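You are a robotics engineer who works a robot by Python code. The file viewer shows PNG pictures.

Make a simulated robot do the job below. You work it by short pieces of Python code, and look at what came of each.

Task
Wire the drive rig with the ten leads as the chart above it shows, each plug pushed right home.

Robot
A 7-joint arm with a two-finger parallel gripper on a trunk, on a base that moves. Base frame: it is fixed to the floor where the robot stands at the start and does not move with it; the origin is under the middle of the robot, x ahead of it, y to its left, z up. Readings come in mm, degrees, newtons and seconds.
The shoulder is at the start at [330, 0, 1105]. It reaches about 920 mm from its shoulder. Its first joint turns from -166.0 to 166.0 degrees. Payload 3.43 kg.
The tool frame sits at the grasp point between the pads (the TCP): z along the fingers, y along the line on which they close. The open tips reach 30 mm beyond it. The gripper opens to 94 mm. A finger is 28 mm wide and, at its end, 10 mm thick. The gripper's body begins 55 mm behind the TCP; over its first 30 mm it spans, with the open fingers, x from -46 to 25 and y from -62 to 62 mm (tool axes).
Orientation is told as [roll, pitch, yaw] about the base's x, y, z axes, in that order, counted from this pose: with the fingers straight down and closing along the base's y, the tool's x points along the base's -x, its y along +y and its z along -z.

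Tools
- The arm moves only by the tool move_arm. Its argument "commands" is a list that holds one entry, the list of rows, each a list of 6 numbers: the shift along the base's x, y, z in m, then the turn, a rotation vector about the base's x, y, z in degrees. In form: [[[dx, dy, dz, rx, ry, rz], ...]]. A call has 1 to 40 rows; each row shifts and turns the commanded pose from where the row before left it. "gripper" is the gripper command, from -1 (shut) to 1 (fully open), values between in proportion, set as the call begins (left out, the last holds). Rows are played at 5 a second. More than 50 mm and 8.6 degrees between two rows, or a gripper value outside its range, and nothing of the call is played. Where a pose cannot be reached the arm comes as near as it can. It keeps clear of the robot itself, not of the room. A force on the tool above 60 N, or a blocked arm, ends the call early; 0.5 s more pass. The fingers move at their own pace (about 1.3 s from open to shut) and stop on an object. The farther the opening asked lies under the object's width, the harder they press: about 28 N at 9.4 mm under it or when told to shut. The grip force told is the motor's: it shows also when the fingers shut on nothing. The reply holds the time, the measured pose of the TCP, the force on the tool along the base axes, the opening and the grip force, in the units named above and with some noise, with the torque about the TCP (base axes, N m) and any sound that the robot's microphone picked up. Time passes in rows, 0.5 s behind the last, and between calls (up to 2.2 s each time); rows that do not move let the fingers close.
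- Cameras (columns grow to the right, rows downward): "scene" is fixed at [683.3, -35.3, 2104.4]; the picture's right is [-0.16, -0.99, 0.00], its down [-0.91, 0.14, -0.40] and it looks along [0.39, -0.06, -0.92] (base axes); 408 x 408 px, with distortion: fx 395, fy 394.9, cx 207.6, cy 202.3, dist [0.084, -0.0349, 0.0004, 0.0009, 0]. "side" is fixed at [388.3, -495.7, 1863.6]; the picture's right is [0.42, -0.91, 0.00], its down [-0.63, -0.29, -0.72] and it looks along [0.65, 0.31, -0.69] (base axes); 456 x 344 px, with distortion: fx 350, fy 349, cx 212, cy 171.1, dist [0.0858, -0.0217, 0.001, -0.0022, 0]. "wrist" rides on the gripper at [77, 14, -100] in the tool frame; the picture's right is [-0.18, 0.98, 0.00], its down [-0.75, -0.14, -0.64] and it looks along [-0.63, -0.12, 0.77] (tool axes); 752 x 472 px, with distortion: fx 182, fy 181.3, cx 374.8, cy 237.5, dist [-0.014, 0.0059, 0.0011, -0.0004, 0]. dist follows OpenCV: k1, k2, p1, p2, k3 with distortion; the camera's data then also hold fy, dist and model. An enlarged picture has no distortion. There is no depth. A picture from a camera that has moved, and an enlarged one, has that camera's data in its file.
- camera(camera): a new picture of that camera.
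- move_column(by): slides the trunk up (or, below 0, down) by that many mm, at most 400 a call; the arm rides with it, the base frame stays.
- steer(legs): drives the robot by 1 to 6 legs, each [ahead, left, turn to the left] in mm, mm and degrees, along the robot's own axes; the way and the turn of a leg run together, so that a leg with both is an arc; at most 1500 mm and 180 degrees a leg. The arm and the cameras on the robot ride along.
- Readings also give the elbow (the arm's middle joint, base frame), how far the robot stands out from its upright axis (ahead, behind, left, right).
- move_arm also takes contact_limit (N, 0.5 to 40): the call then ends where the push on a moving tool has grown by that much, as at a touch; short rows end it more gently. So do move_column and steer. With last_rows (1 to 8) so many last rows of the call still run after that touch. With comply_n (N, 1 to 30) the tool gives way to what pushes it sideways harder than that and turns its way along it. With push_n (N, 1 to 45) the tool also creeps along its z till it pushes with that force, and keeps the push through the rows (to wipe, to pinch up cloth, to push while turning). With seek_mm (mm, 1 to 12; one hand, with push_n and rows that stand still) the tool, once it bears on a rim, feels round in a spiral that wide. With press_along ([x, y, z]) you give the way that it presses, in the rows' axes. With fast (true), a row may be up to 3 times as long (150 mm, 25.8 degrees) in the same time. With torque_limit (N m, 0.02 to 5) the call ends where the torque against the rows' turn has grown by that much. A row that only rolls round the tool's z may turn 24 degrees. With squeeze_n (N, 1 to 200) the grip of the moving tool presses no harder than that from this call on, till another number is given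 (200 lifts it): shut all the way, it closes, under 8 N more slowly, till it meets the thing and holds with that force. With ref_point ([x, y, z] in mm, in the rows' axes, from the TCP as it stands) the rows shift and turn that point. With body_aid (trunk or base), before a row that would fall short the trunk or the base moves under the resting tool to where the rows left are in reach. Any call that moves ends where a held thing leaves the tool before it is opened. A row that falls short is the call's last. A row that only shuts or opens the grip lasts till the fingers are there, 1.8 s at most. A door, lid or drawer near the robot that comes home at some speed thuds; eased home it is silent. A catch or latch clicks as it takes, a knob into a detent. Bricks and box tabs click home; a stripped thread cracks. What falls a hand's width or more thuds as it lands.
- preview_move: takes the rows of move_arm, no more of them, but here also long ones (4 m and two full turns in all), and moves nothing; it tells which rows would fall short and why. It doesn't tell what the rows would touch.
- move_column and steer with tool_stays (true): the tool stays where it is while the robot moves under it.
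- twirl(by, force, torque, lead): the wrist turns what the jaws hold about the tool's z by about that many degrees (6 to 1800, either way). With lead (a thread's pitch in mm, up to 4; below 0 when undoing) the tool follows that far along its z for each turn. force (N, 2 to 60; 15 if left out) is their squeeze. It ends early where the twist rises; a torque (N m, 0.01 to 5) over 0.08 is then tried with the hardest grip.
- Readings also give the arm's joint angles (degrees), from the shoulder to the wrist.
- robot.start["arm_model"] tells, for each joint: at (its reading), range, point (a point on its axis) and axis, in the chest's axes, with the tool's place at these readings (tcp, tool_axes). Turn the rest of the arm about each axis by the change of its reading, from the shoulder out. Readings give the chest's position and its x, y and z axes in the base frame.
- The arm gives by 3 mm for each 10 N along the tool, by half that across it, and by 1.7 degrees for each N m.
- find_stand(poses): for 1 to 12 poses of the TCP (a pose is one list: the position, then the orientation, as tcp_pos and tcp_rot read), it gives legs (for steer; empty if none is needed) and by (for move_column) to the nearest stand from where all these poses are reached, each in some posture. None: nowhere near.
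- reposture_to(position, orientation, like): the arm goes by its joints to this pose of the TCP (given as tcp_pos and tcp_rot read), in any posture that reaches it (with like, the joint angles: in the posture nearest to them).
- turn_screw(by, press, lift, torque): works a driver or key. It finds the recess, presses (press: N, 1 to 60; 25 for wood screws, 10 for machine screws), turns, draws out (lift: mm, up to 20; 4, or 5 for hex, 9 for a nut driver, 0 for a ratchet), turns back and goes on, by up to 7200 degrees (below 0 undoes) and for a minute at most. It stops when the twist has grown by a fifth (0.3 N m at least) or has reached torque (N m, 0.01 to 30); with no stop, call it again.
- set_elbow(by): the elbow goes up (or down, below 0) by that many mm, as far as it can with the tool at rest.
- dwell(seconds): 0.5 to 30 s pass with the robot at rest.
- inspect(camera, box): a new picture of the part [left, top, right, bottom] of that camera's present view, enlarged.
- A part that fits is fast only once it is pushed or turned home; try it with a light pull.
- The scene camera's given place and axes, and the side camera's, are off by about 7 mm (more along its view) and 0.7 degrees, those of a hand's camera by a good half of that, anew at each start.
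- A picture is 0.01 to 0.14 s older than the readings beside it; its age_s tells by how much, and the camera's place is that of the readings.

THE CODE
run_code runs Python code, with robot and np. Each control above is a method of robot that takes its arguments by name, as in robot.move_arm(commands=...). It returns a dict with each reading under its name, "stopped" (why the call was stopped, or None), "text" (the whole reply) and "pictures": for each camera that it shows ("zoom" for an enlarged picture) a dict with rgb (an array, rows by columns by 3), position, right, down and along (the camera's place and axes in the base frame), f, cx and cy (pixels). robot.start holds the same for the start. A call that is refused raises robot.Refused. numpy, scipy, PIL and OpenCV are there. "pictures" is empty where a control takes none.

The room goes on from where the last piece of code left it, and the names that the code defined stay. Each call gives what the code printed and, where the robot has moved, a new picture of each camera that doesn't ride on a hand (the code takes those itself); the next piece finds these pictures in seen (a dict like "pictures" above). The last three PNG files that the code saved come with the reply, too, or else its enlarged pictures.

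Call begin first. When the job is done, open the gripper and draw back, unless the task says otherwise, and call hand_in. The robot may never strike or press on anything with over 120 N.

Request:
begin()

```text
The code runs in /workdir/runs/start0.
time: 0.0
tcp_pos: [428.1, -340.7, 1041.1]
tcp_rot: [-0.1, 0.0, 0.0]
force: [-0.2, 0.5, -0.3]
torque: [0.04, 0.01, 0.02]
grip_width: 94.0
grip_force: 0.0
joint angles: [132.0, 91.1, -60.8, 138.2, 113.3, -108.1, 10.3]
elbow: [105.4, -300.1, 1131.1]
trunk travel left (down, up): [-300.0, 310.0]
robot x, y, heading: [-0.3, 0.7, 0.3]
stands out: [555.0, 450.0, 290.0, 402.0]
chest position: [330.7, -1.1, 1105.0]
chest axes: [[1.0, 0.0, -0.0001], [0.0, 1.0, 0.0001], [0.0001, -0.0001, 1.0]]
at 0 s; pictures: scene, side
```

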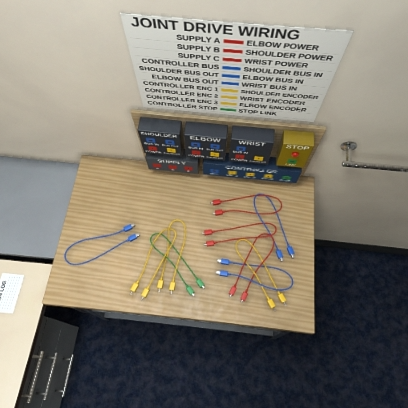

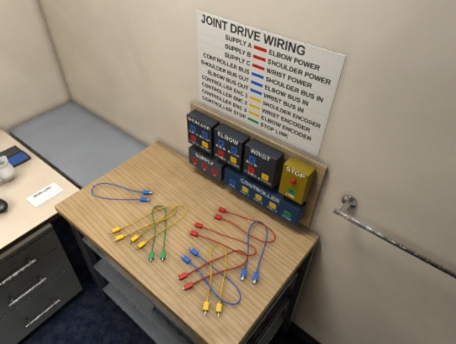

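```python
import time
from PIL import Image
print({k:(v if k!='pictures' else None) for k,v in robot.start.items() if k!='text'})
r=robot.inspect(camera="scene", box=[110,0,360,130])
Image.fromarray(r['pictures']['zoom']['rgb']).save('a.png')
r=robot.inspect(camera="scene", box=[125,100,325,200])
Image.fromarray(r['pictures']['zoom']['rgb']).save('b.png')
r=robot.inspect(camera="scene", box=[40,150,330,340])
Image.fromarray(r['pictures']['zoom']['rgb']).save('c.png')
print({k:(v if k!='rgb' else v.shape) for k,v in r['pictures']['zoom'].items()})
```

```text
{'stopped': None, 'time': 0.0, 'tcp_pos': [428.1, -340.7, 1041.1], 'tcp_rot': [-0.1, 0.0, 0.0], 'force': [-0.2, 0.5, -0.3], 'torque': [0.04, 0.01, 0.02], 'grip_width': 94.0, 'grip_force': 0.0, 'joint angles': [132.0, 91.1, -60.8, 138.2, 113.3, -108.1, 10.3], 'elbow': [105.4, -300.1, 1131.1], 'trunk travel left (down, up)': [-300.0, 310.0], 'robot x, y, heading': [-0.3, 0.7, 0.3], 'stands out': [555.0, 450.0, 290.0, 402.0], 'chest position': [330.7, -1.1, 1105.0], 'chest axes': [[1.0, 0.0, -0.0001], [0.0, 1.0, 0.0001], [0.0001, -0.0001, 1.0]], 'pictures': None, 'arm_model': {'at': [131.97, 91.1, -60.79, 138.22, 113.35, -108.11, 10.31], 'range': [[-164.0, 164.0], [-66.0, 124.0], [-147.0, 147.0], [2.0, 147.0], [-164.0, 164.0], [-115.0, 115.0], [-172.0, 172.0]], 'point': [[-0.1, 0.1, 100.2], [-0.1, 0.1, 0.2], [-74.5, -82.7, 2.4], [-223.5, -297.4, 25.7], [-123.4, -314.2, 72.5], [97.3, -339.7, 142.1], [97.3, -339.7, 72.1]], 'axis': [[0.0001, -0.0001, -1.0], [-0.7435, 0.6687, -0.0001], [-0.6686, -0.7434, 0.0192], [-0.3517, 0.3389, 0.8726], [0.9351, 0.1702, 0.3108], [0.179, -0.9838, 0.0001], [0.0, -0.0001, -1.0]], 'slides': [False, False, False, False, False, False, False], 'tcp': [97.3, -339.7, -62.9], 'tool_axes': [[-1.0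, 0.0, 0.0], [0.0, 1.0, -0.0001], [0.0, -0.0001, -1.0]]}}
{'position': array([ 683.3,  -35.3, 2104.4]), 'right': array([-0.1565, -0.9877,  0.    ]), 'down': array([-0.9055,  0.1434, -0.3993]), 'along': array([ 0.3944, -0.0625, -0.9168]), 'f': 562.4, 'cx': 235.3, 'cy': 144.1, 'age_s': 0.039, 'rgb': (408, 408, 3)}
at 0 s; pictures: a.png, b.png, c.png
```

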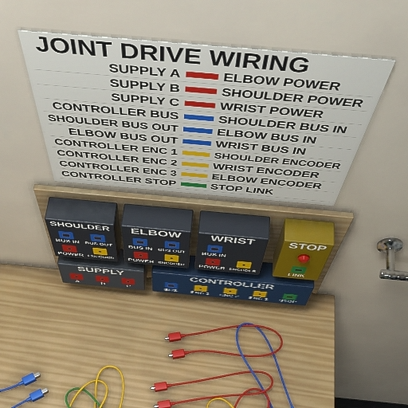

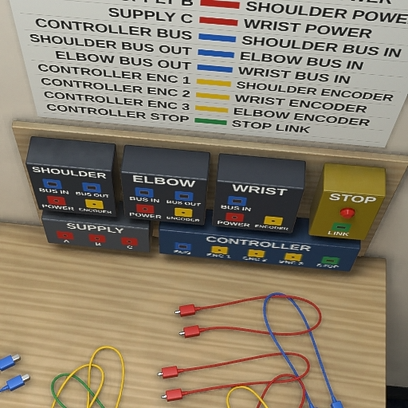

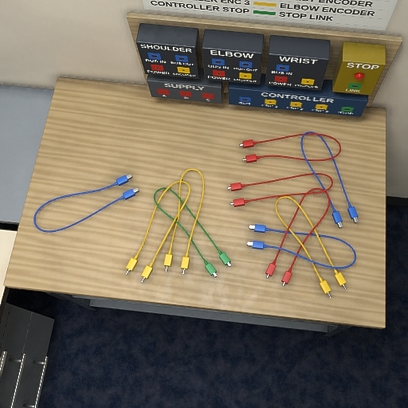

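```python
def zoom(cam, box, name=None, scale=2):
    r=robot.inspect(camera=cam, box=box)
    p=r['pictures']['zoom']
    if name:
        im=Image.fromarray(p['rgb'])
        im=im.resize((im.width*scale, im.height*scale), Image.LANCZOS)
        im.save(name)
    return p
zoom("scene",[125,25,345,125],'a.png')
zoom("side",[180,100,320,240],'b.png')
zoom("scene",[190,185,310,315],'c.png')
```

```text
at 0 s; pictures: a.png, b.png, c.png
```

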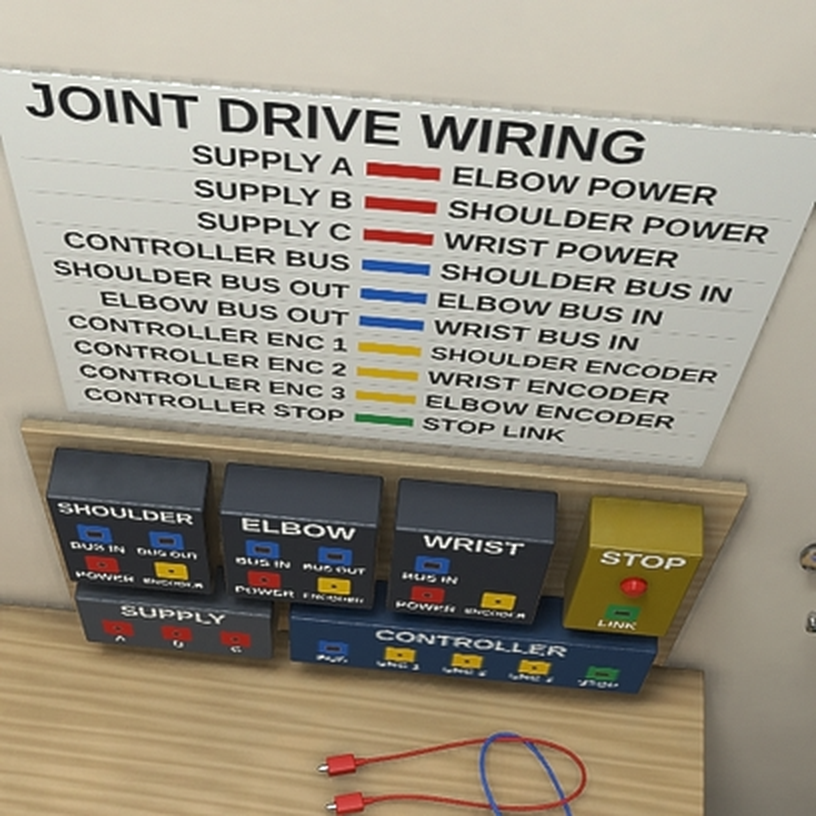

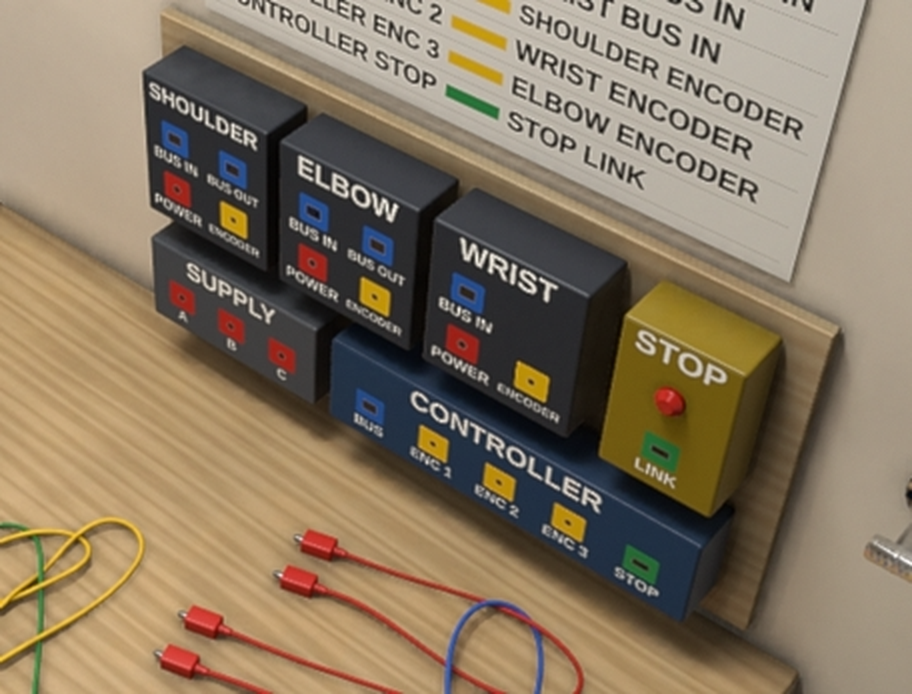

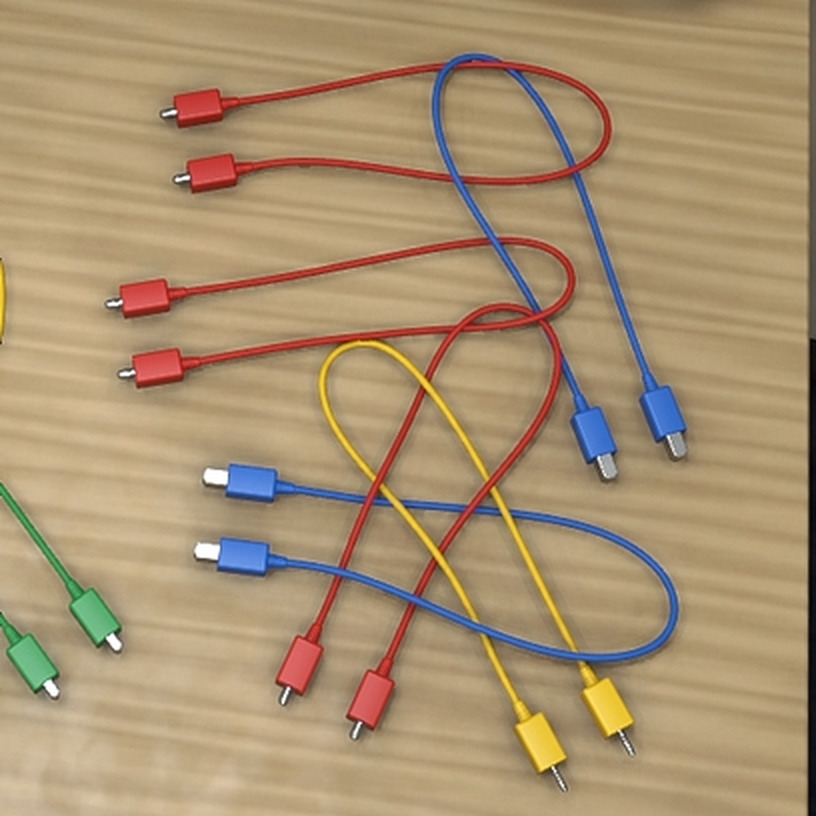

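```python
import cv2
from scipy.spatial.transform import Rotation as Rot
np.set_printoptions(precision=2, suppress=True, linewidth=160)
for c in ['scene','side']:
    print({k:(v if k!='rgb' else v.shape) for k,v in robot.start['pictures'][c].items()})
w=robot.camera(camera='wrist')
print({k:(v if k!='rgb' else v.shape) for k,v in w['pictures']['wrist'].items()})
print(w.keys())
Image.fromarray(w['pictures']['wrist']['rgb']).save('a.png')
def ray(p,u,v):
    fx=p['f']; fy=p.get('fy',fx)
    K=np.array([[fx,0,p['cx']],[0,fy,p['cy']],[0,0,1.]])
    d=np.array(p.get('dist',[0,0,0,0,0]),float)
    xy=cv2.undistortPoints(np.array([[[u,v]]],float),K,d)[0,0]
    r=xy[0]*np.array(p['right'])+xy[1]*np.array(p['down'])+np.array(p['along'])
    return np.array(p['position'],float), r/np.linalg.norm(r)
def proj(p,X):
    X=np.atleast_2d(np.array(X,float))-np.array(p['position'])
    R=np.array([p['right'],p['down'],p['along']])
    Xc=X@R.T
    fx=p['f']; fy=p.get('fy',fx)
    K=np.array([[fx,0,p['cx']],[0,fy,p['cy']],[0,0,1.]])
    d=np.array(p.get('dist',[0,0,0,0,0]),float)
    uv,_=cv2.projectPoints(Xc.reshape(-1,1,3),np.zeros(3),np.zeros(3),K,d)
    return uv.reshape(-1,2)
def tri(rays):
    A=np.zeros((3,3));b=np.zeros(3)
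    for o,d in rays:
        M=np.eye(3)-np.outer(d,d);A+=M;b+=M@o
    X=np.linalg.solve(A,b)
    return X,[round(float(np.linalg.norm((np.eye(3)-np.outer(d,d))@(X-o))),2) for o,d in rays]
def onz(p,u,v,z):
    o,d=ray(p,u,v); return o+d*(z-o[2])/d[2]
pa=zoom("scene",[125,25,345,125]); pb=zoom("side",[180,100,320,240])
pairs={'sh_in':((94,535),(174,138)),'supA':((117,629),(181,297)),'ctl_stop':((602,675),(641,564)),'link':((622,612),(660,451)),'wr_in':((432,566),(467,292)),'redplug':((341,765),(318,544)),'redplug2':((347,804),(298,581))}
for k,(a,b) in pairs.items():
    print(k,tri([ray(pa,a[0]/2,a[1]/2),ray(pb,b[0]/2,b[1]/2)]))
```

```text
{'position': array([ 683.3,  -35.3, 2104.4]), 'right': array([-0.16, -0.99,  0.  ]), 'down': array([-0.91,  0.14, -0.4 ]), 'along': array([ 0.39, -0.06, -0.92]), 'f': 395.0, 'cx': 207.6, 'cy': 202.3, 'fy': 394.9, 'dist': array([ 0.08, -0.03,  0.  ,  0.  ,  0.  ]), 'model': 'radial', 'age_s': 0.039, 'rgb': (408, 408, 3)}
{'position': array([ 388.3, -495.7, 1863.6]), 'right': array([ 0.42, -0.91,  0.  ]), 'down': array([-0.63, -0.29, -0.72]), 'along': array([ 0.65,  0.31, -0.69]), 'f': 350.0, 'cx': 212.0, 'cy': 171.1, 'fy': 349.0, 'dist': array([ 0.09, -0.02,  0.  , -0.  ,  0.  ]), 'model': 'radial', 'age_s': 0.042, 'rgb': (344, 456, 3)}
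{'position': array([ 350.6, -324.9, 1140.2]), 'right': array([0.18, 0.98, 0.  ]), 'down': array([ 0.75, -0.14,  0.64]), 'along': array([ 0.63, -0.12, -0.77]), 'f': 182.0, 'cx': 374.8, 'cy': 237.5, 'fy': 181.3, 'dist': array([-0.01,  0.01,  0.  , -0.  ,  0.  ]), 'model': 'radial', 'age_s': 0.049, 'rgb': (472, 752, 3)}
dict_keys(['stopped', 'text', 'taken', 'pictures'])
sh_in (array([1375.18,   42.28, 1031.88]), [8.93, 8.93])
supA (array([1379.12,   43.49,  858.51]), [10.28, 10.28])
ctl_stop (array([1260.34, -402.24,  857.33]), [9.47, 9.47])
link (array([1260.52, -397.29,  978.46]), [9.41, 9.41])
wr_in (array([1300.57, -233.85, 1032.47]), [8.78, 8.78])
redplug (array([1240.4 , -151.08,  775.98]), [11.37, 11.37])
redplug2 (array([1200.96, -150.71,  772.05]), [10.87, 10.87])
at 0 s; pictures: a.png
```

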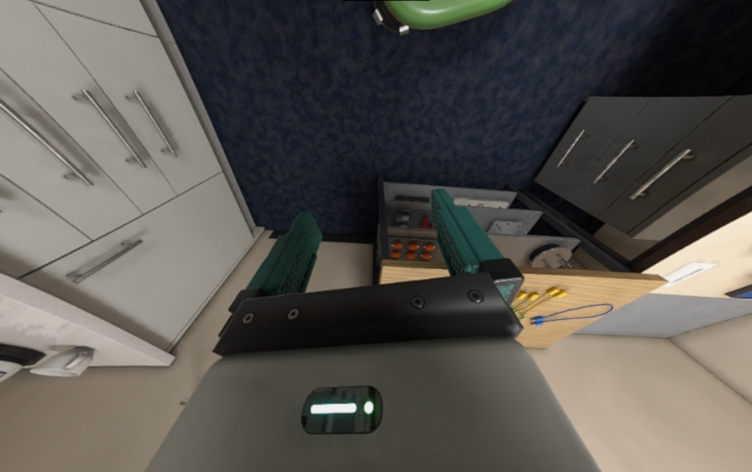

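```python
ps=robot.camera(camera='scene')['pictures']['scene']; pd=robot.camera(camera='side')['pictures']['side']
for n,uv in {'FL':(43,304),'FR':(315,333),'BR':(314,177),'BL':(72,156)}.items():
    print(n,onz(ps,*uv,765))
for n,uv in {'FL':(55,206),'BR':(320,236)}.items():
    print(n,onz(pd,*uv,765))
def topmap(p,z,x0,x1,y0,y1,res=1.0):
    xs=np.arange(x1,x0,-res); ys=np.arange(y1,y0,-res)
    X,Y=np.meshgrid(xs,ys,indexing='ij')
    uv=proj(p,np.c_[X.ravel(),Y.ravel(),np.full(X.size,z)]).reshape(*X.shape,2).astype(np.float32)
    return cv2.remap(p['rgb'],uv[...,0],uv[...,1],cv2.INTER_CUBIC)
im=topmap(ps,765,0,1600,-1000,1000,2.0).copy()
for x in range(0,1600,200):
    cv2.line(im,(0,(1600-x)//2),(1000,(1600-x)//2),(255,255,255),1); cv2.putText(im,str(x),(0,(1600-x)//2),0,0.4,(255,0,0))
for y in range(-1000,1000,200):
    cv2.line(im,((1000-y)//2,0),((1000-y)//2,800),(255,255,255),1); cv2.putText(im,str(y),((1000-y)//2,12),0,0.4,(255,0,0))
Image.fromarray(im).save('a.png')
zoom("scene",[55,205,215,305],'b.png')
```

```text
FL [985.1  462.99 765.  ]
FR [ 756.43 -393.83  765.  ]
BR [1299.66 -540.    765.  ]
BL [1534.02  359.88  765.  ]
FL [972.49 478.12 765.  ]
BR [1278.42 -528.4   765.  ]
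at 0 s; pictures: a.png, b.png
```

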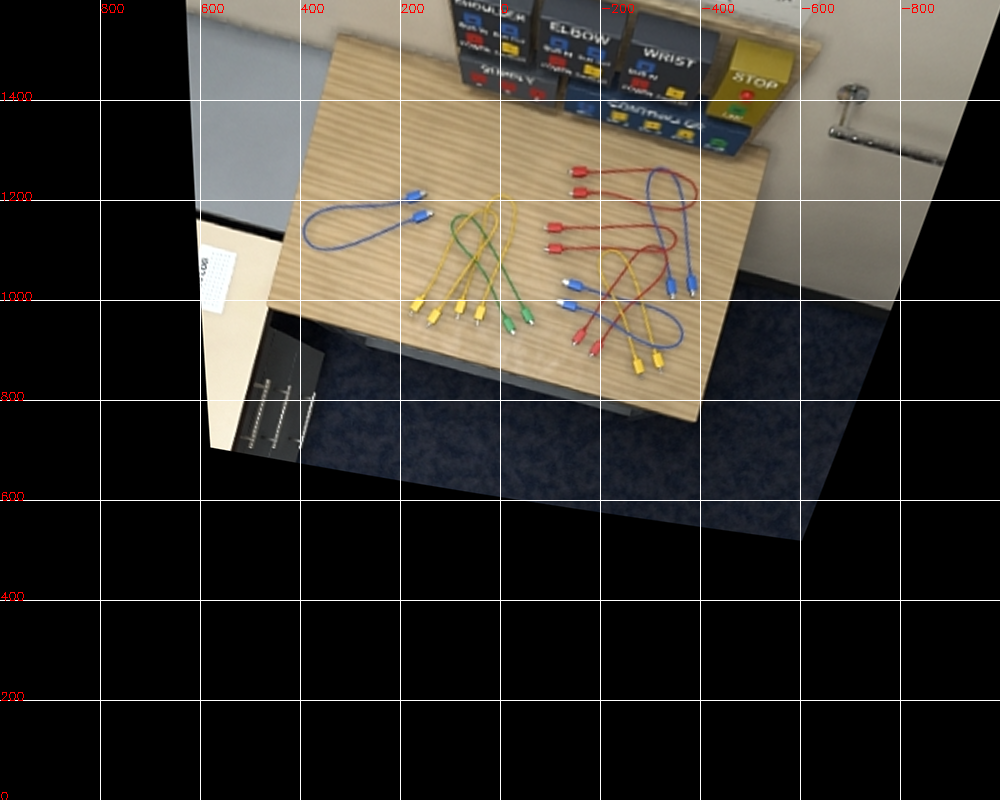

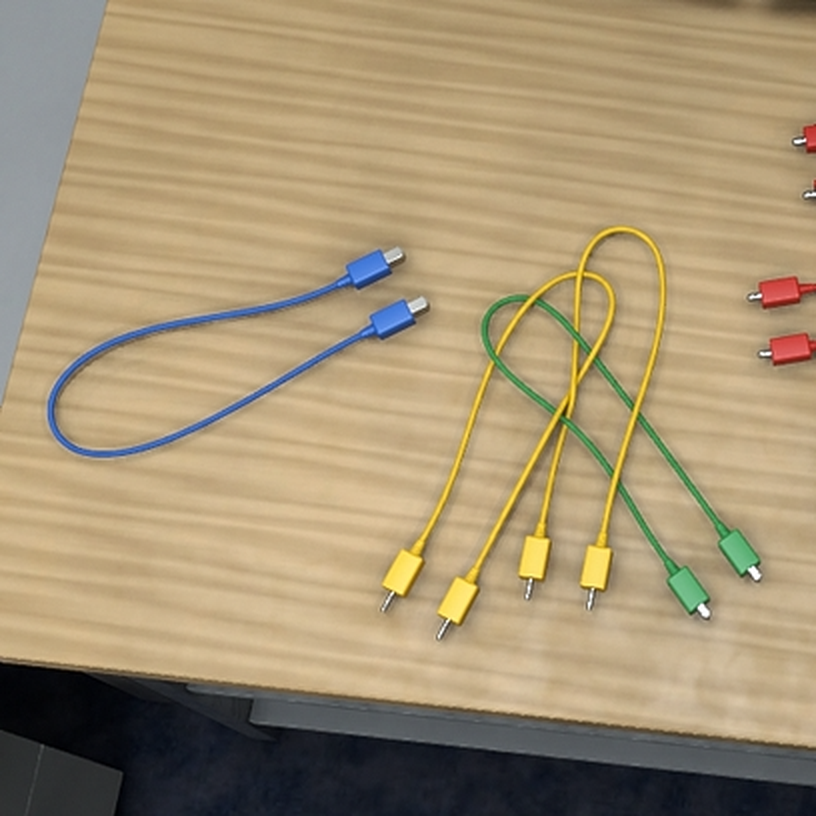

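```python
AM=robot.start['arm_model']
def brief(r):
    print({k:r.get(k) for k in ['stopped','time','tcp_pos','tcp_rot','force','grip_width','grip_force','joint angles','elbow']})
r=robot.steer(legs=[[250,130,0],[0,0,-14.7]])
print(r['text'])
w=robot.camera(camera='wrist')
Image.fromarray(w['pictures']['wrist']['rgb']).save('a.png')
```

```text
time: 3.3
tcp_pos: [572.4, -307.5, 1042.9]
tcp_rot: [-0.1, 0.0, -15.0]
force: [-0.6, 0.1, -0.5]
torque: [0.01, 0.0, -0.02]
grip_width: 94.0
grip_force: 0.0
joint angles: [132.0, 91.1, -60.8, 138.2, 113.4, -108.1, 10.3]
elbow: [271.6, -183.2, 1127.1]
trunk travel left (down, up): [-300.0, 310.0]
robot x, y, heading: [245.7, 132.3, -15.1]
stands out: [555.0, 450.0, 323.0, 402.0]
chest position: [565.9, 45.6, 1104.8]
chest axes: [[0.9655, -0.2605, -0.0001], [0.2605, 0.9655, 0.0001], [0.0, -0.0001, 1.0]]
at 3 s; pictures: scene, side, a.png
```

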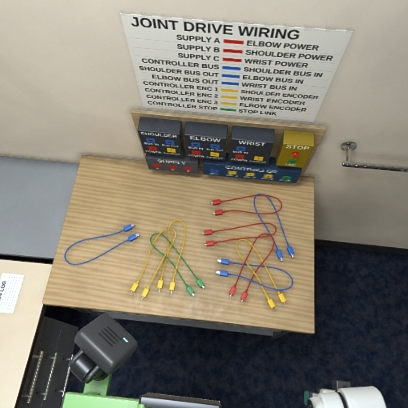

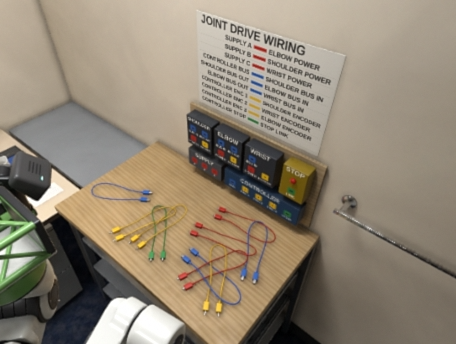

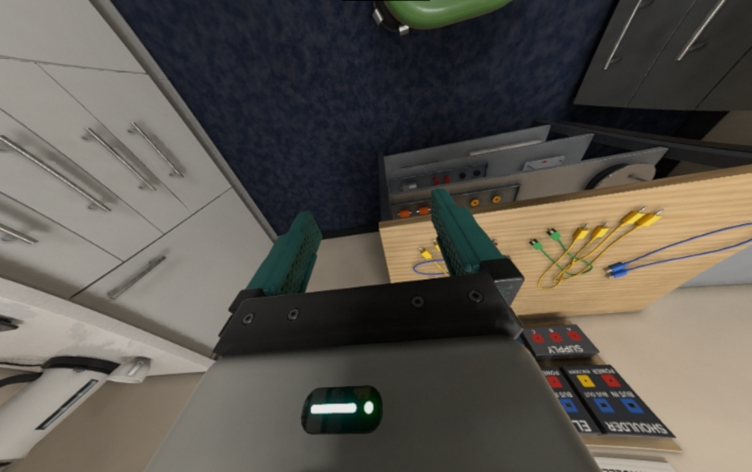

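```python
R0=np.diag([-1.,1,-1])
def Rof(rpy): return Rot.from_euler('xyz',rpy,degrees=True).as_matrix()@R0
def rpyof(R): return Rot.from_matrix(R@R0).as_euler('xyz',degrees=True)
def Rz(a): return Rot.from_euler('z',a,degrees=True).as_matrix()
HD=-14.7
def T2B(p): return Rz(HD)@np.array(p,float)
def B2T(p): return Rz(-HD)@np.array(p,float)
def RT(yaw=0,tilt=0,roll=0): return Rof([roll,-tilt,yaw+HD])
S={}
def upd(r):
    S['r']=r; S['p']=np.array(r['tcp_pos'],float); S['R']=Rof(r['tcp_rot']); S['q']=np.array(r['joint angles']); return r
upd(r)
P=[]
for i in range(6):
    r=upd(robot.dwell(seconds=0.5)); P.append(r['tcp_pos']+r['tcp_rot']+r['force']+r['joint angles'])
print(np.array(P))
print(r.keys())
def fk(q,chest=None):
    R=np.eye(3);t=np.zeros(3);pts=[]
    for i in range(7):
        a=np.array(AM['axis'][i]);a/=np.linalg.norm(a);p=np.array(AM['point'][i])
        pts.append(R@p+t)
        Ri=Rot.from_rotvec(a*np.radians(q[i]-AM['at'][i])).as_matrix()
        t=R@(p-Ri@p)+t;R=R@Ri
    return R@np.array(AM['tcp'])+t,R@np.array(AM['tool_axes']).T,np.array(pts)
print(fk(np.zeros(7)))
def rows_to(p,R,p0=None,R0_=None,step=30,astep=7):
    p0=S['p'] if p0 is None else p0; Ra=S['R'] if R0_ is None else R0_
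    d=np.array(p)-p0; rv=Rot.from_matrix(R@Ra.T).as_rotvec(degrees=True)
    n=max(1,int(np.ceil(max(np.linalg.norm(d)/step,np.linalg.norm(rv)/astep))))
    return [list(map(float,np.r_[d/n/1000,rv/n]))]*n
pv=robot.preview_move(commands=[rows_to(T2B([900,-50,1050]),RT(0,0))])
print(pv['text'])
```

```text
[[ 572.2 -307.6 1042.9   -0.1    0.   -15.     0.6    0.3    0.1  132.    91.1  -60.8  138.2  113.3 -108.1   10.3]
 [ 572.4 -307.5 1042.9   -0.1    0.   -15.    -0.3    0.3    0.6  132.    91.1  -60.8  138.2  113.3 -108.1   10.3]
 [ 572.4 -307.5 1042.9   -0.1    0.   -15.     0.     0.4   -0.1  132.    91.1  -60.8  138.2  113.3 -108.1   10.3]
 [ 572.4 -307.5 1042.9   -0.1    0.   -15.     0.2   -0.5    0.4  132.    91.1  -60.8  138.2  113.3 -108.1   10.3]
 [ 572.4 -307.5 1042.9   -0.1    0.   -15.     0.2   -0.2    0.1  132.    91.1  -60.8  138.2  113.3 -108.1   10.3]
 [ 572.4 -307.5 1042.9   -0.1    0.   -15.     0.7   -0.1   -0.3  132.    91.1  -60.8  138.2  113.3 -108.1   10.3]]
dict_keys(['stopped', 'text', 'time', 'tcp_pos', 'tcp_rot', 'force', 'mean force', 'torque', 'grip_width', 'grip_force', 'joint angles', 'elbow', 'trunk travel left (down, up)', 'robot x, y, heading', 'stands out', 'chest position', 'chest axes', 'pictures'])
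(array([   0.24,  -64.53, -904.76]), array([[-1., -0.,  0.],
       [-0.,  1., -0.],
       [-0., -0., -1.]]), array([[  -0.1 ,    0.1 ,  100.2 ],
       [  -0.09,    0.08,    0.2 ],
       [  -0.02,    0.11, -111.14],
       [  37.56,    0.1 , -370.81],
       [   0.08,    0.14, -476.1 ],
       [   0.2 ,  -64.51, -699.76],
       [   0.22,  -64.52, -769.76]]))
every row is in reach
at 6 s; pictures: scene, side
```

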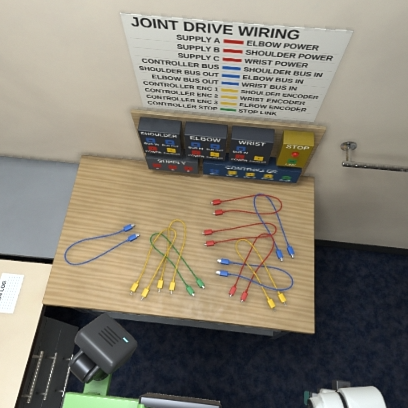

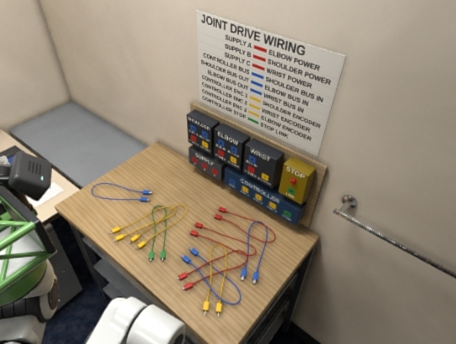

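```python
def mv(rows,**kw):
    r=None
    for i in range(0,len(rows),40):
        r=upd(robot.move_arm(commands=[rows[i:i+40]],**kw))
        if r['stopped']: print('STOP:',r['stopped']); break
    return r
def goto(p,R=None,step=30,astep=7,check=True,**kw):
    R=S['R'] if R is None else R
    rows=rows_to(p,R,step=step,astep=astep)
    if check:
        t=robot.preview_move(commands=[rows[:40]])['text']
        if 'every row is in reach' not in t:
            raise RuntimeError('preview: '+t)
    return mv(rows,**kw)
def st():
    r=S['r']; e=rpyof(Rz(-HD)@S['R'])
    print('T pos',B2T(S['p']),'rpy',e,'F',B2T(r['force']),'w',r['grip_width'],r['grip_force'],'q',S['q'],'elb',B2T(r['elbow']),'chest',B2T(r['chest position']))
def wrist(name=None,flip=True):
    p=robot.camera(camera='wrist')['pictures']['wrist']
    if name: Image.fromarray(p['rgb']).save(name)
    return p
upd(robot.move_column(by=120)); st()
goto(T2B([950,0,1050]),RT(0,0)); st()
wrist('a.png')
```

```text
T pos [ 631.05 -153.28 1161.8 ] rpy [-0.1  0.  -0.3] F [-0.16 -0.97  0.5 ] w 94.0 0.1 q [ 131.9   90.9  -60.9  138.3  113.2 -108.2   10.4] elb [ 310.37 -111.18 1250.7 ] chest [ 535.85  187.93 1224.4 ]
T pos [ 952.03    0.5  1047.4 ] rpy [-0.1  0.2 -0.6] F [-0.19 -0.46 -0.8 ] w 94.0 0.2 q [ 77.3  94.6 -88.6 124.1  94.7 -88.7  46.8] elb [ 652.6  -166.45 1259.5 ] chest [ 535.45  187.1  1227.6 ]
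at 12 s; pictures: scene, side, a.png
```

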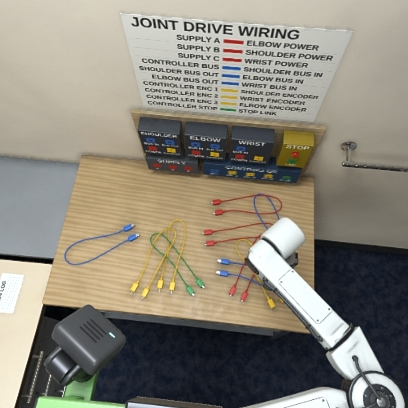

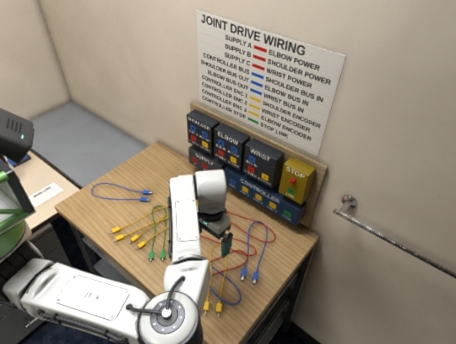

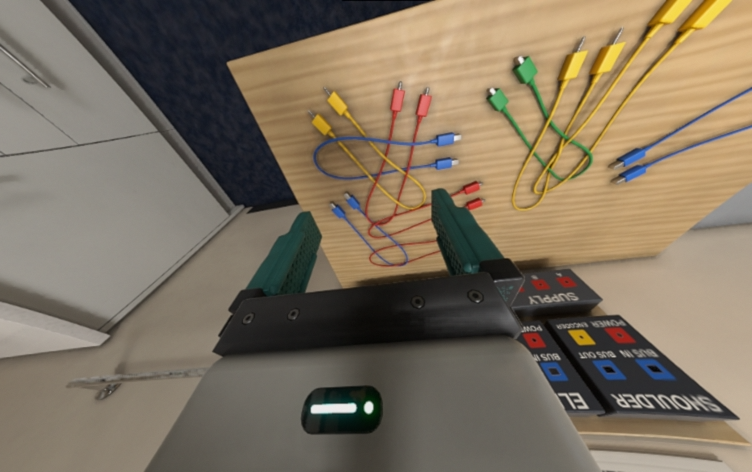

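```python
upd(robot.dwell(seconds=1)); st()
goto(T2B([1050,0,1000]),RT(0,45)); st()
upd(robot.dwell(seconds=0.5)); st()
wrist('a.png')
ps=robot.camera(camera='side')['pictures']['side']
u,v=proj(ps,S['p']-S['R'][:,2]*60)[0]; print(u,v)
zoom('side',[int(u-60),int(v-50),int(u+60),int(v+50)],'b.png')
u,v=proj(robot.start['pictures']['scene'],S['p']-S['R'][:,2]*60)[0]; print(u,v)
zoom('scene',[int(u-60),int(v-60),int(u+60),int(v+60)],'c.png')
```

```text
T pos [ 950.4     1.21 1048.8 ] rpy [ 0.   0.  -0.4] F [-0.63  0.04 -0.3 ] w 94.0 0.1 q [ 77.4  94.6 -88.5 124.2  94.7 -88.6  46.8] elb [ 649.07 -165.61 1257.1 ] chest [ 535.62  187.25 1227.5 ]
T pos [1049.51   -1.01 1000.6 ] rpy [ -0.  -45.    0.1] F [ 0.19  0.05 -0.4 ] w 94.0 0.1 q [  84.4   72.4 -100.1  126.7   36.6  -61.1   51. ] elb [ 603.   -162.61 1107.8 ] chest [ 535.28  186.95 1226.4 ]
T pos [1049.46   -0.82 1000.7 ] rpy [  0.1 -45.    0.1] F [-0.27  0.24  0.1 ] w 94.0 0.0 q [  84.4   72.3 -100.1  126.8   36.6  -61.    51. ] elb [ 604.05 -161.09 1109.1 ] chest [ 535.26  187.05 1226.4 ]
222.96138217805557 224.16104349544955
269.8859926827247 248.71676036956012
at 15 s; pictures: scene, side, a.png, b.png, c.png
```

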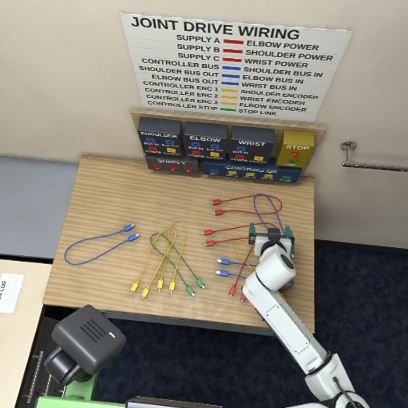

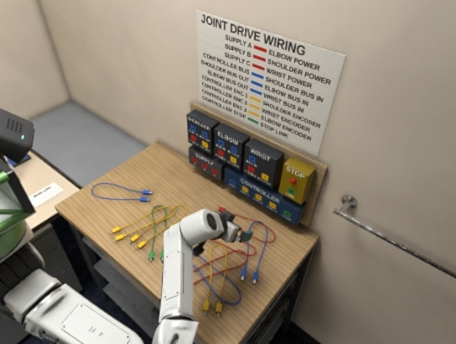

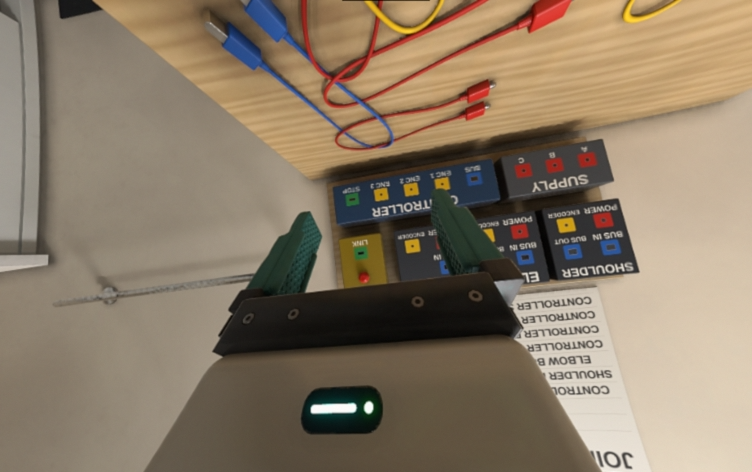

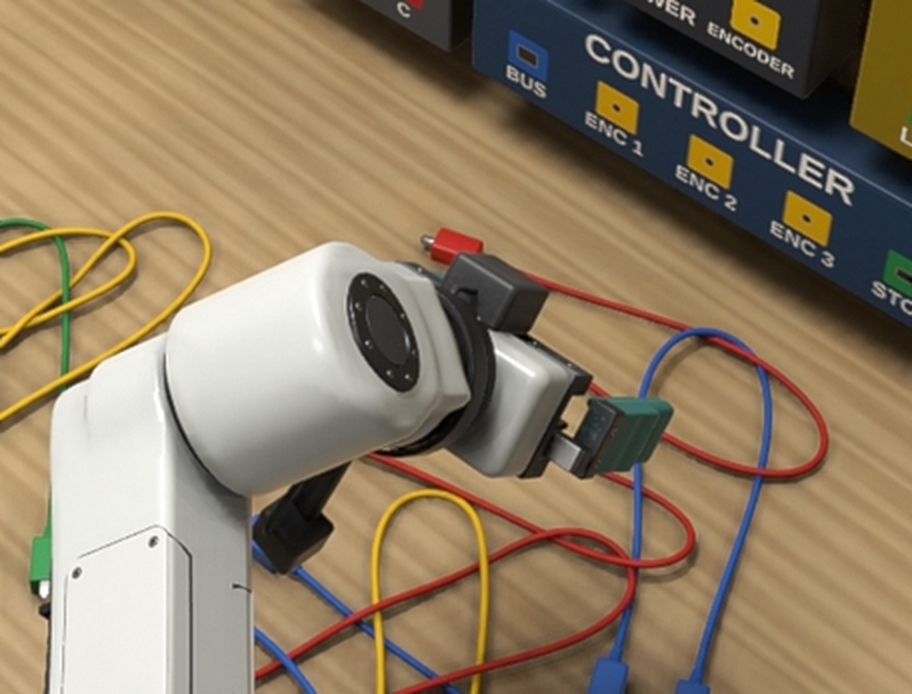

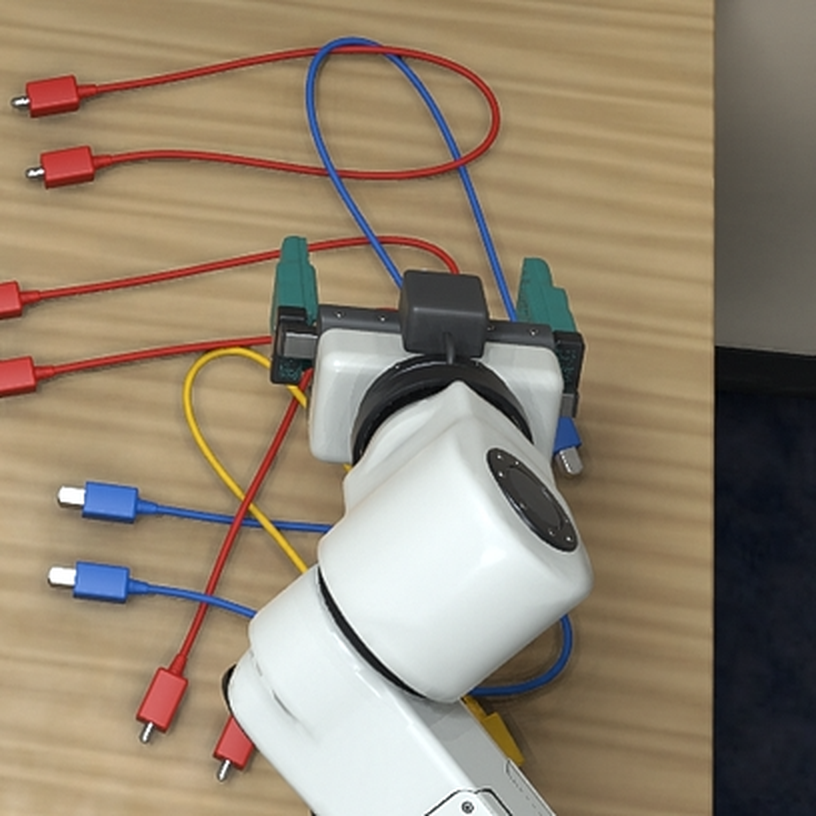

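```python
def zoomat(cam,X,mag=6,name=None,scale=1,p=None,rot=False):
    if p is None:
        p=robot.camera(camera=cam)['pictures'][cam] if cam=='wrist' else robot.start['pictures'][cam]
    H,W=p['rgb'].shape[:2]
    u,v=proj(p,X)[0]
    w,h=W/mag,H/mag
    l=min(max(u-w/2,0),W-w); t=min(max(v-h/2,0),H-h)
    z=robot.inspect(camera=cam,box=[float(l),float(t),float(l+w),float(t+h)])['pictures']['zoom']
    if name: save(z['rgb'],name,scale,rot)
    return z
def save(a,name,scale=1,rot=False):
    if rot: a=a[::-1,::-1]
    im=Image.fromarray(np.ascontiguousarray(a))
    if scale!=1: im=im.resize((int(im.width*scale),int(im.height*scale)),Image.LANCZOS)
    im.save(name)
goto(T2B([1200,100,920]),RT(0,55)); upd(robot.dwell(seconds=0.5)); st()
p=wrist('a.png')
z=zoomat('wrist',T2B([1320,140,858]),4,'b.png',1.5,p,True); print({k:(v if k!='rgb' else v.shape) for k,v in z.items()})
z=zoomat('wrist',T2B([1320,-30,858]),4,'c.png',1.5,p,True)
```

```text
T pos [1200.63  100.77  920.3 ] rpy [ -0.1 -54.7   0.4] F [ 0.63 -0.04 -0.3 ] w 94.0 0.0 q [ 57.5  58.6 -97.   96.6  13.6 -50.3  58.8] elb [ 733.43  -58.81 1030.3 ] chest [ 535.88  187.83 1224.3 ]
{'position': array([1069.7, -161.6,  915.1]), 'right': array([0.35, 0.93, 0.15]), 'down': array([-0.12, -0.11,  0.99]), 'along': array([ 0.93, -0.36,  0.07]), 'f': 715.9, 'cx': 250.3, 'cy': 486.9, 'age_s': 0.034, 'rgb': (472, 752, 3)}
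at 17 s; pictures: scene, side, a.png, b.png, c.png
```

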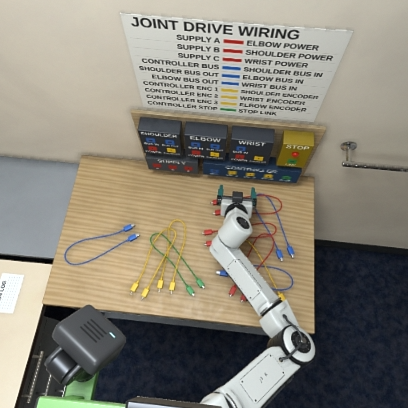

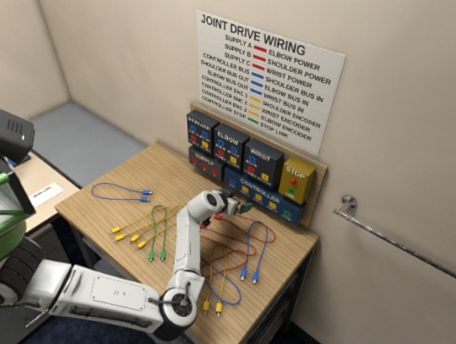

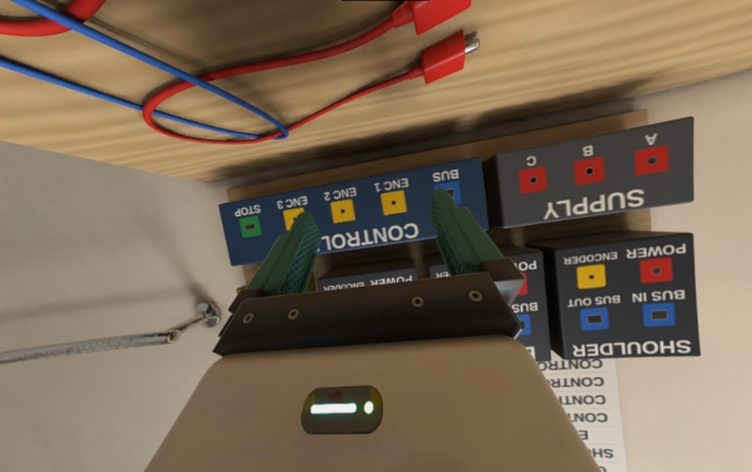

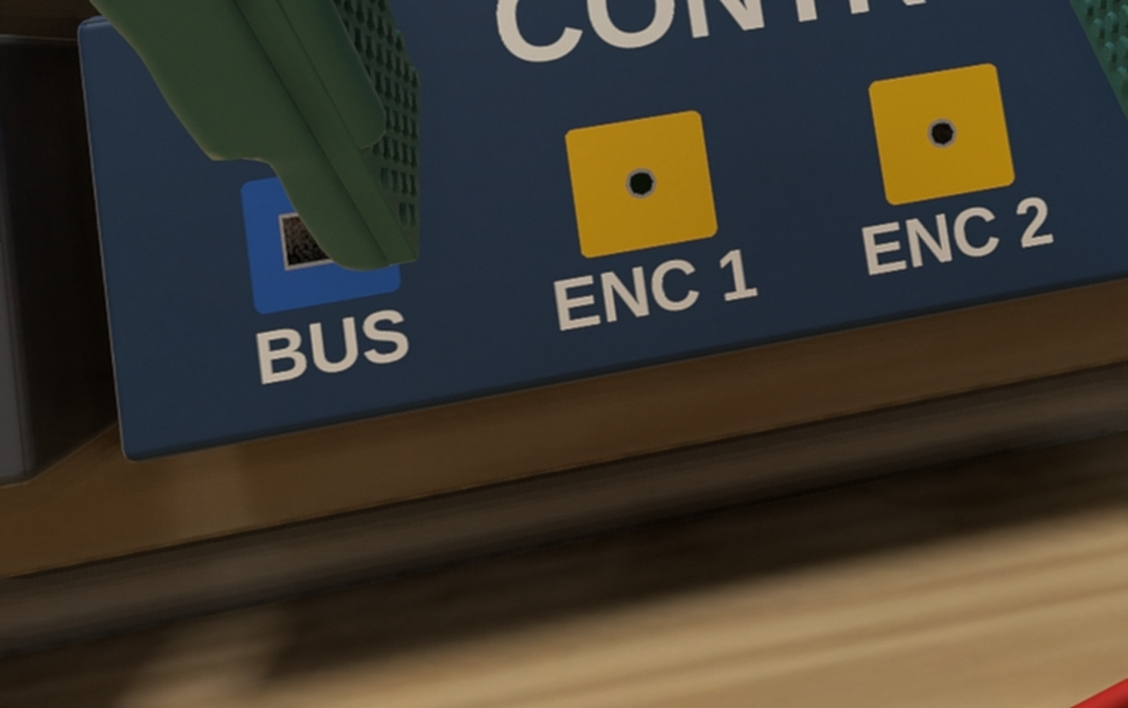

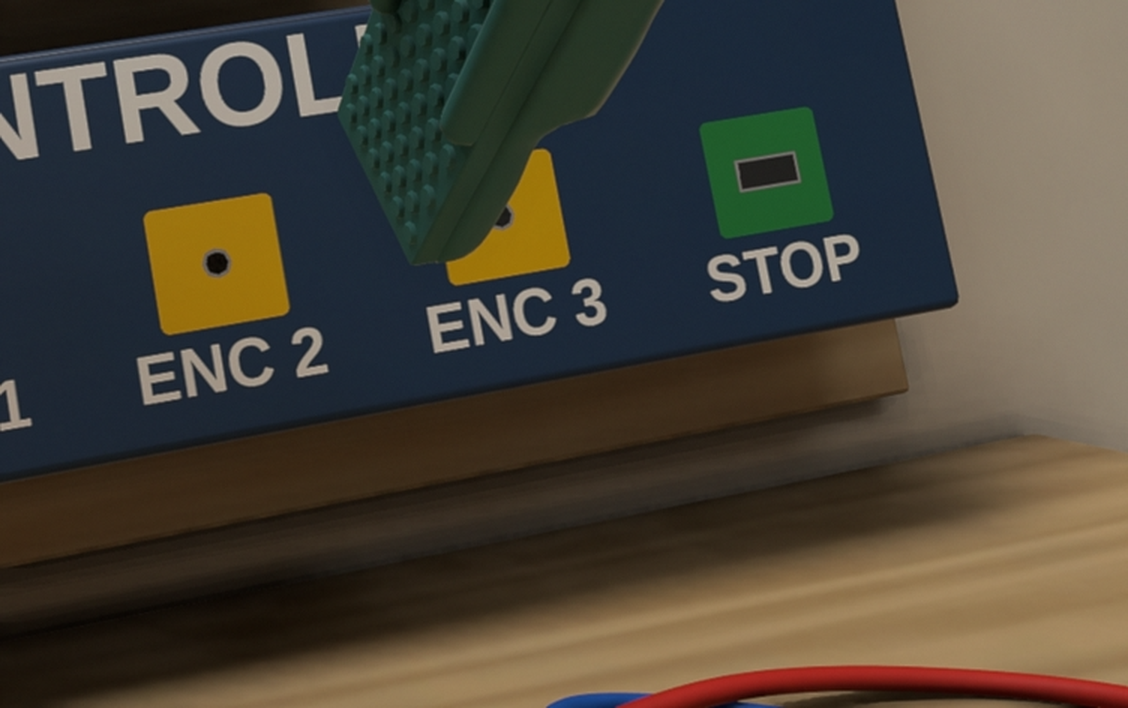

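```python
def planemap(p,o,ex,ey,W,H,res):
    # pixel (i,j) -> o + ex*(j-W/2+.5)*res + ey*(i-H/2+.5)*res
    j,i=np.meshgrid((np.arange(W)-(W-1)/2)*res,(np.arange(H)-(H-1)/2)*res)
    X=np.array(o)[None]+j.reshape(-1,1)*np.array(ex)[None]+i.reshape(-1,1)*np.array(ey)[None]
    uv=proj_fast(p,X).reshape(H,W,2).astype(np.float32)
    return cv2.remap(p['rgb'],uv[...,0],uv[...,1],cv2.INTER_LINEAR if res>0.3 else cv2.INTER_CUBIC)
def proj_fast(p,X):
    X=np.atleast_2d(X)-np.array(p['position'])
    R=np.array([p['right'],p['down'],p['along']]);Xc=X@R.T
    zz=np.maximum(Xc[:,2],1e-3)
    x=Xc[:,0]/zz;y=Xc[:,1]/zz
    if 'dist' in p:
        k1,k2,p1,p2,k3=p['dist'];r2=x*x+y*y;s=1+k1*r2+k2*r2**2+k3*r2**3
        x,y=x*s+2*p1*x*y+p2*(r2+2*x*x),y*s+p1*(r2+2*y*y)+2*p2*x*y
    return np.c_[p['f']*x+p['cx'],p.get('fy',p['f'])*y+p['cy']]
EU,EV,EZ=T2B([1,0,0]),T2B([0,1,0]),np.array([0,0,1.])
t0=time.time()
pp=wrist()
print(time.time()-t0)
im=planemap(pb,T2B([1320,160,950]),-EV,-EZ,1200,700,0.5).copy()
for v in range(-100,450,50):
    j=int(600+(160-v)*2); cv2.line(im,(j,0),(j,20),(255,0,0),1); cv2.putText(im,str(v),(j,30),0,0.4,(255,0,0))
for z in range(800,1120,50):
    i=int(350+(950-z)*2); cv2.line(im,(0,i),(20,i),(255,0,0),1); cv2.putText(im,str(z),(20,i),0,0.4,(255,0,0))
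save(im,'a.png')
im=planemap(pp,T2B([1320,160,950]),-EV,-EZ,1200,700,0.5).copy()
save(im,'b.png')
print(pp['position'],pp['right'].tolist(), S['p'])
Rc=np.array([pp['right'],pp['down'],pp['along']]).T
print((S['R'].T@Rc).round(4).tolist(), S['R'].T@(pp['position']-S['p']))
```

```text
0.8122329711914062
[1069.7 -161.6  915.1] [0.348, 0.9255, 0.1491] [1186.9 -207.2  920.3]
[[-0.1845, -0.7521, -0.6327], [0.9828, -0.1406, -0.1194], [0.0008, -0.6438, 0.7652]] [ 76.38  15.07 -98.9 ]
at 17 s; pictures: a.png, b.png
```

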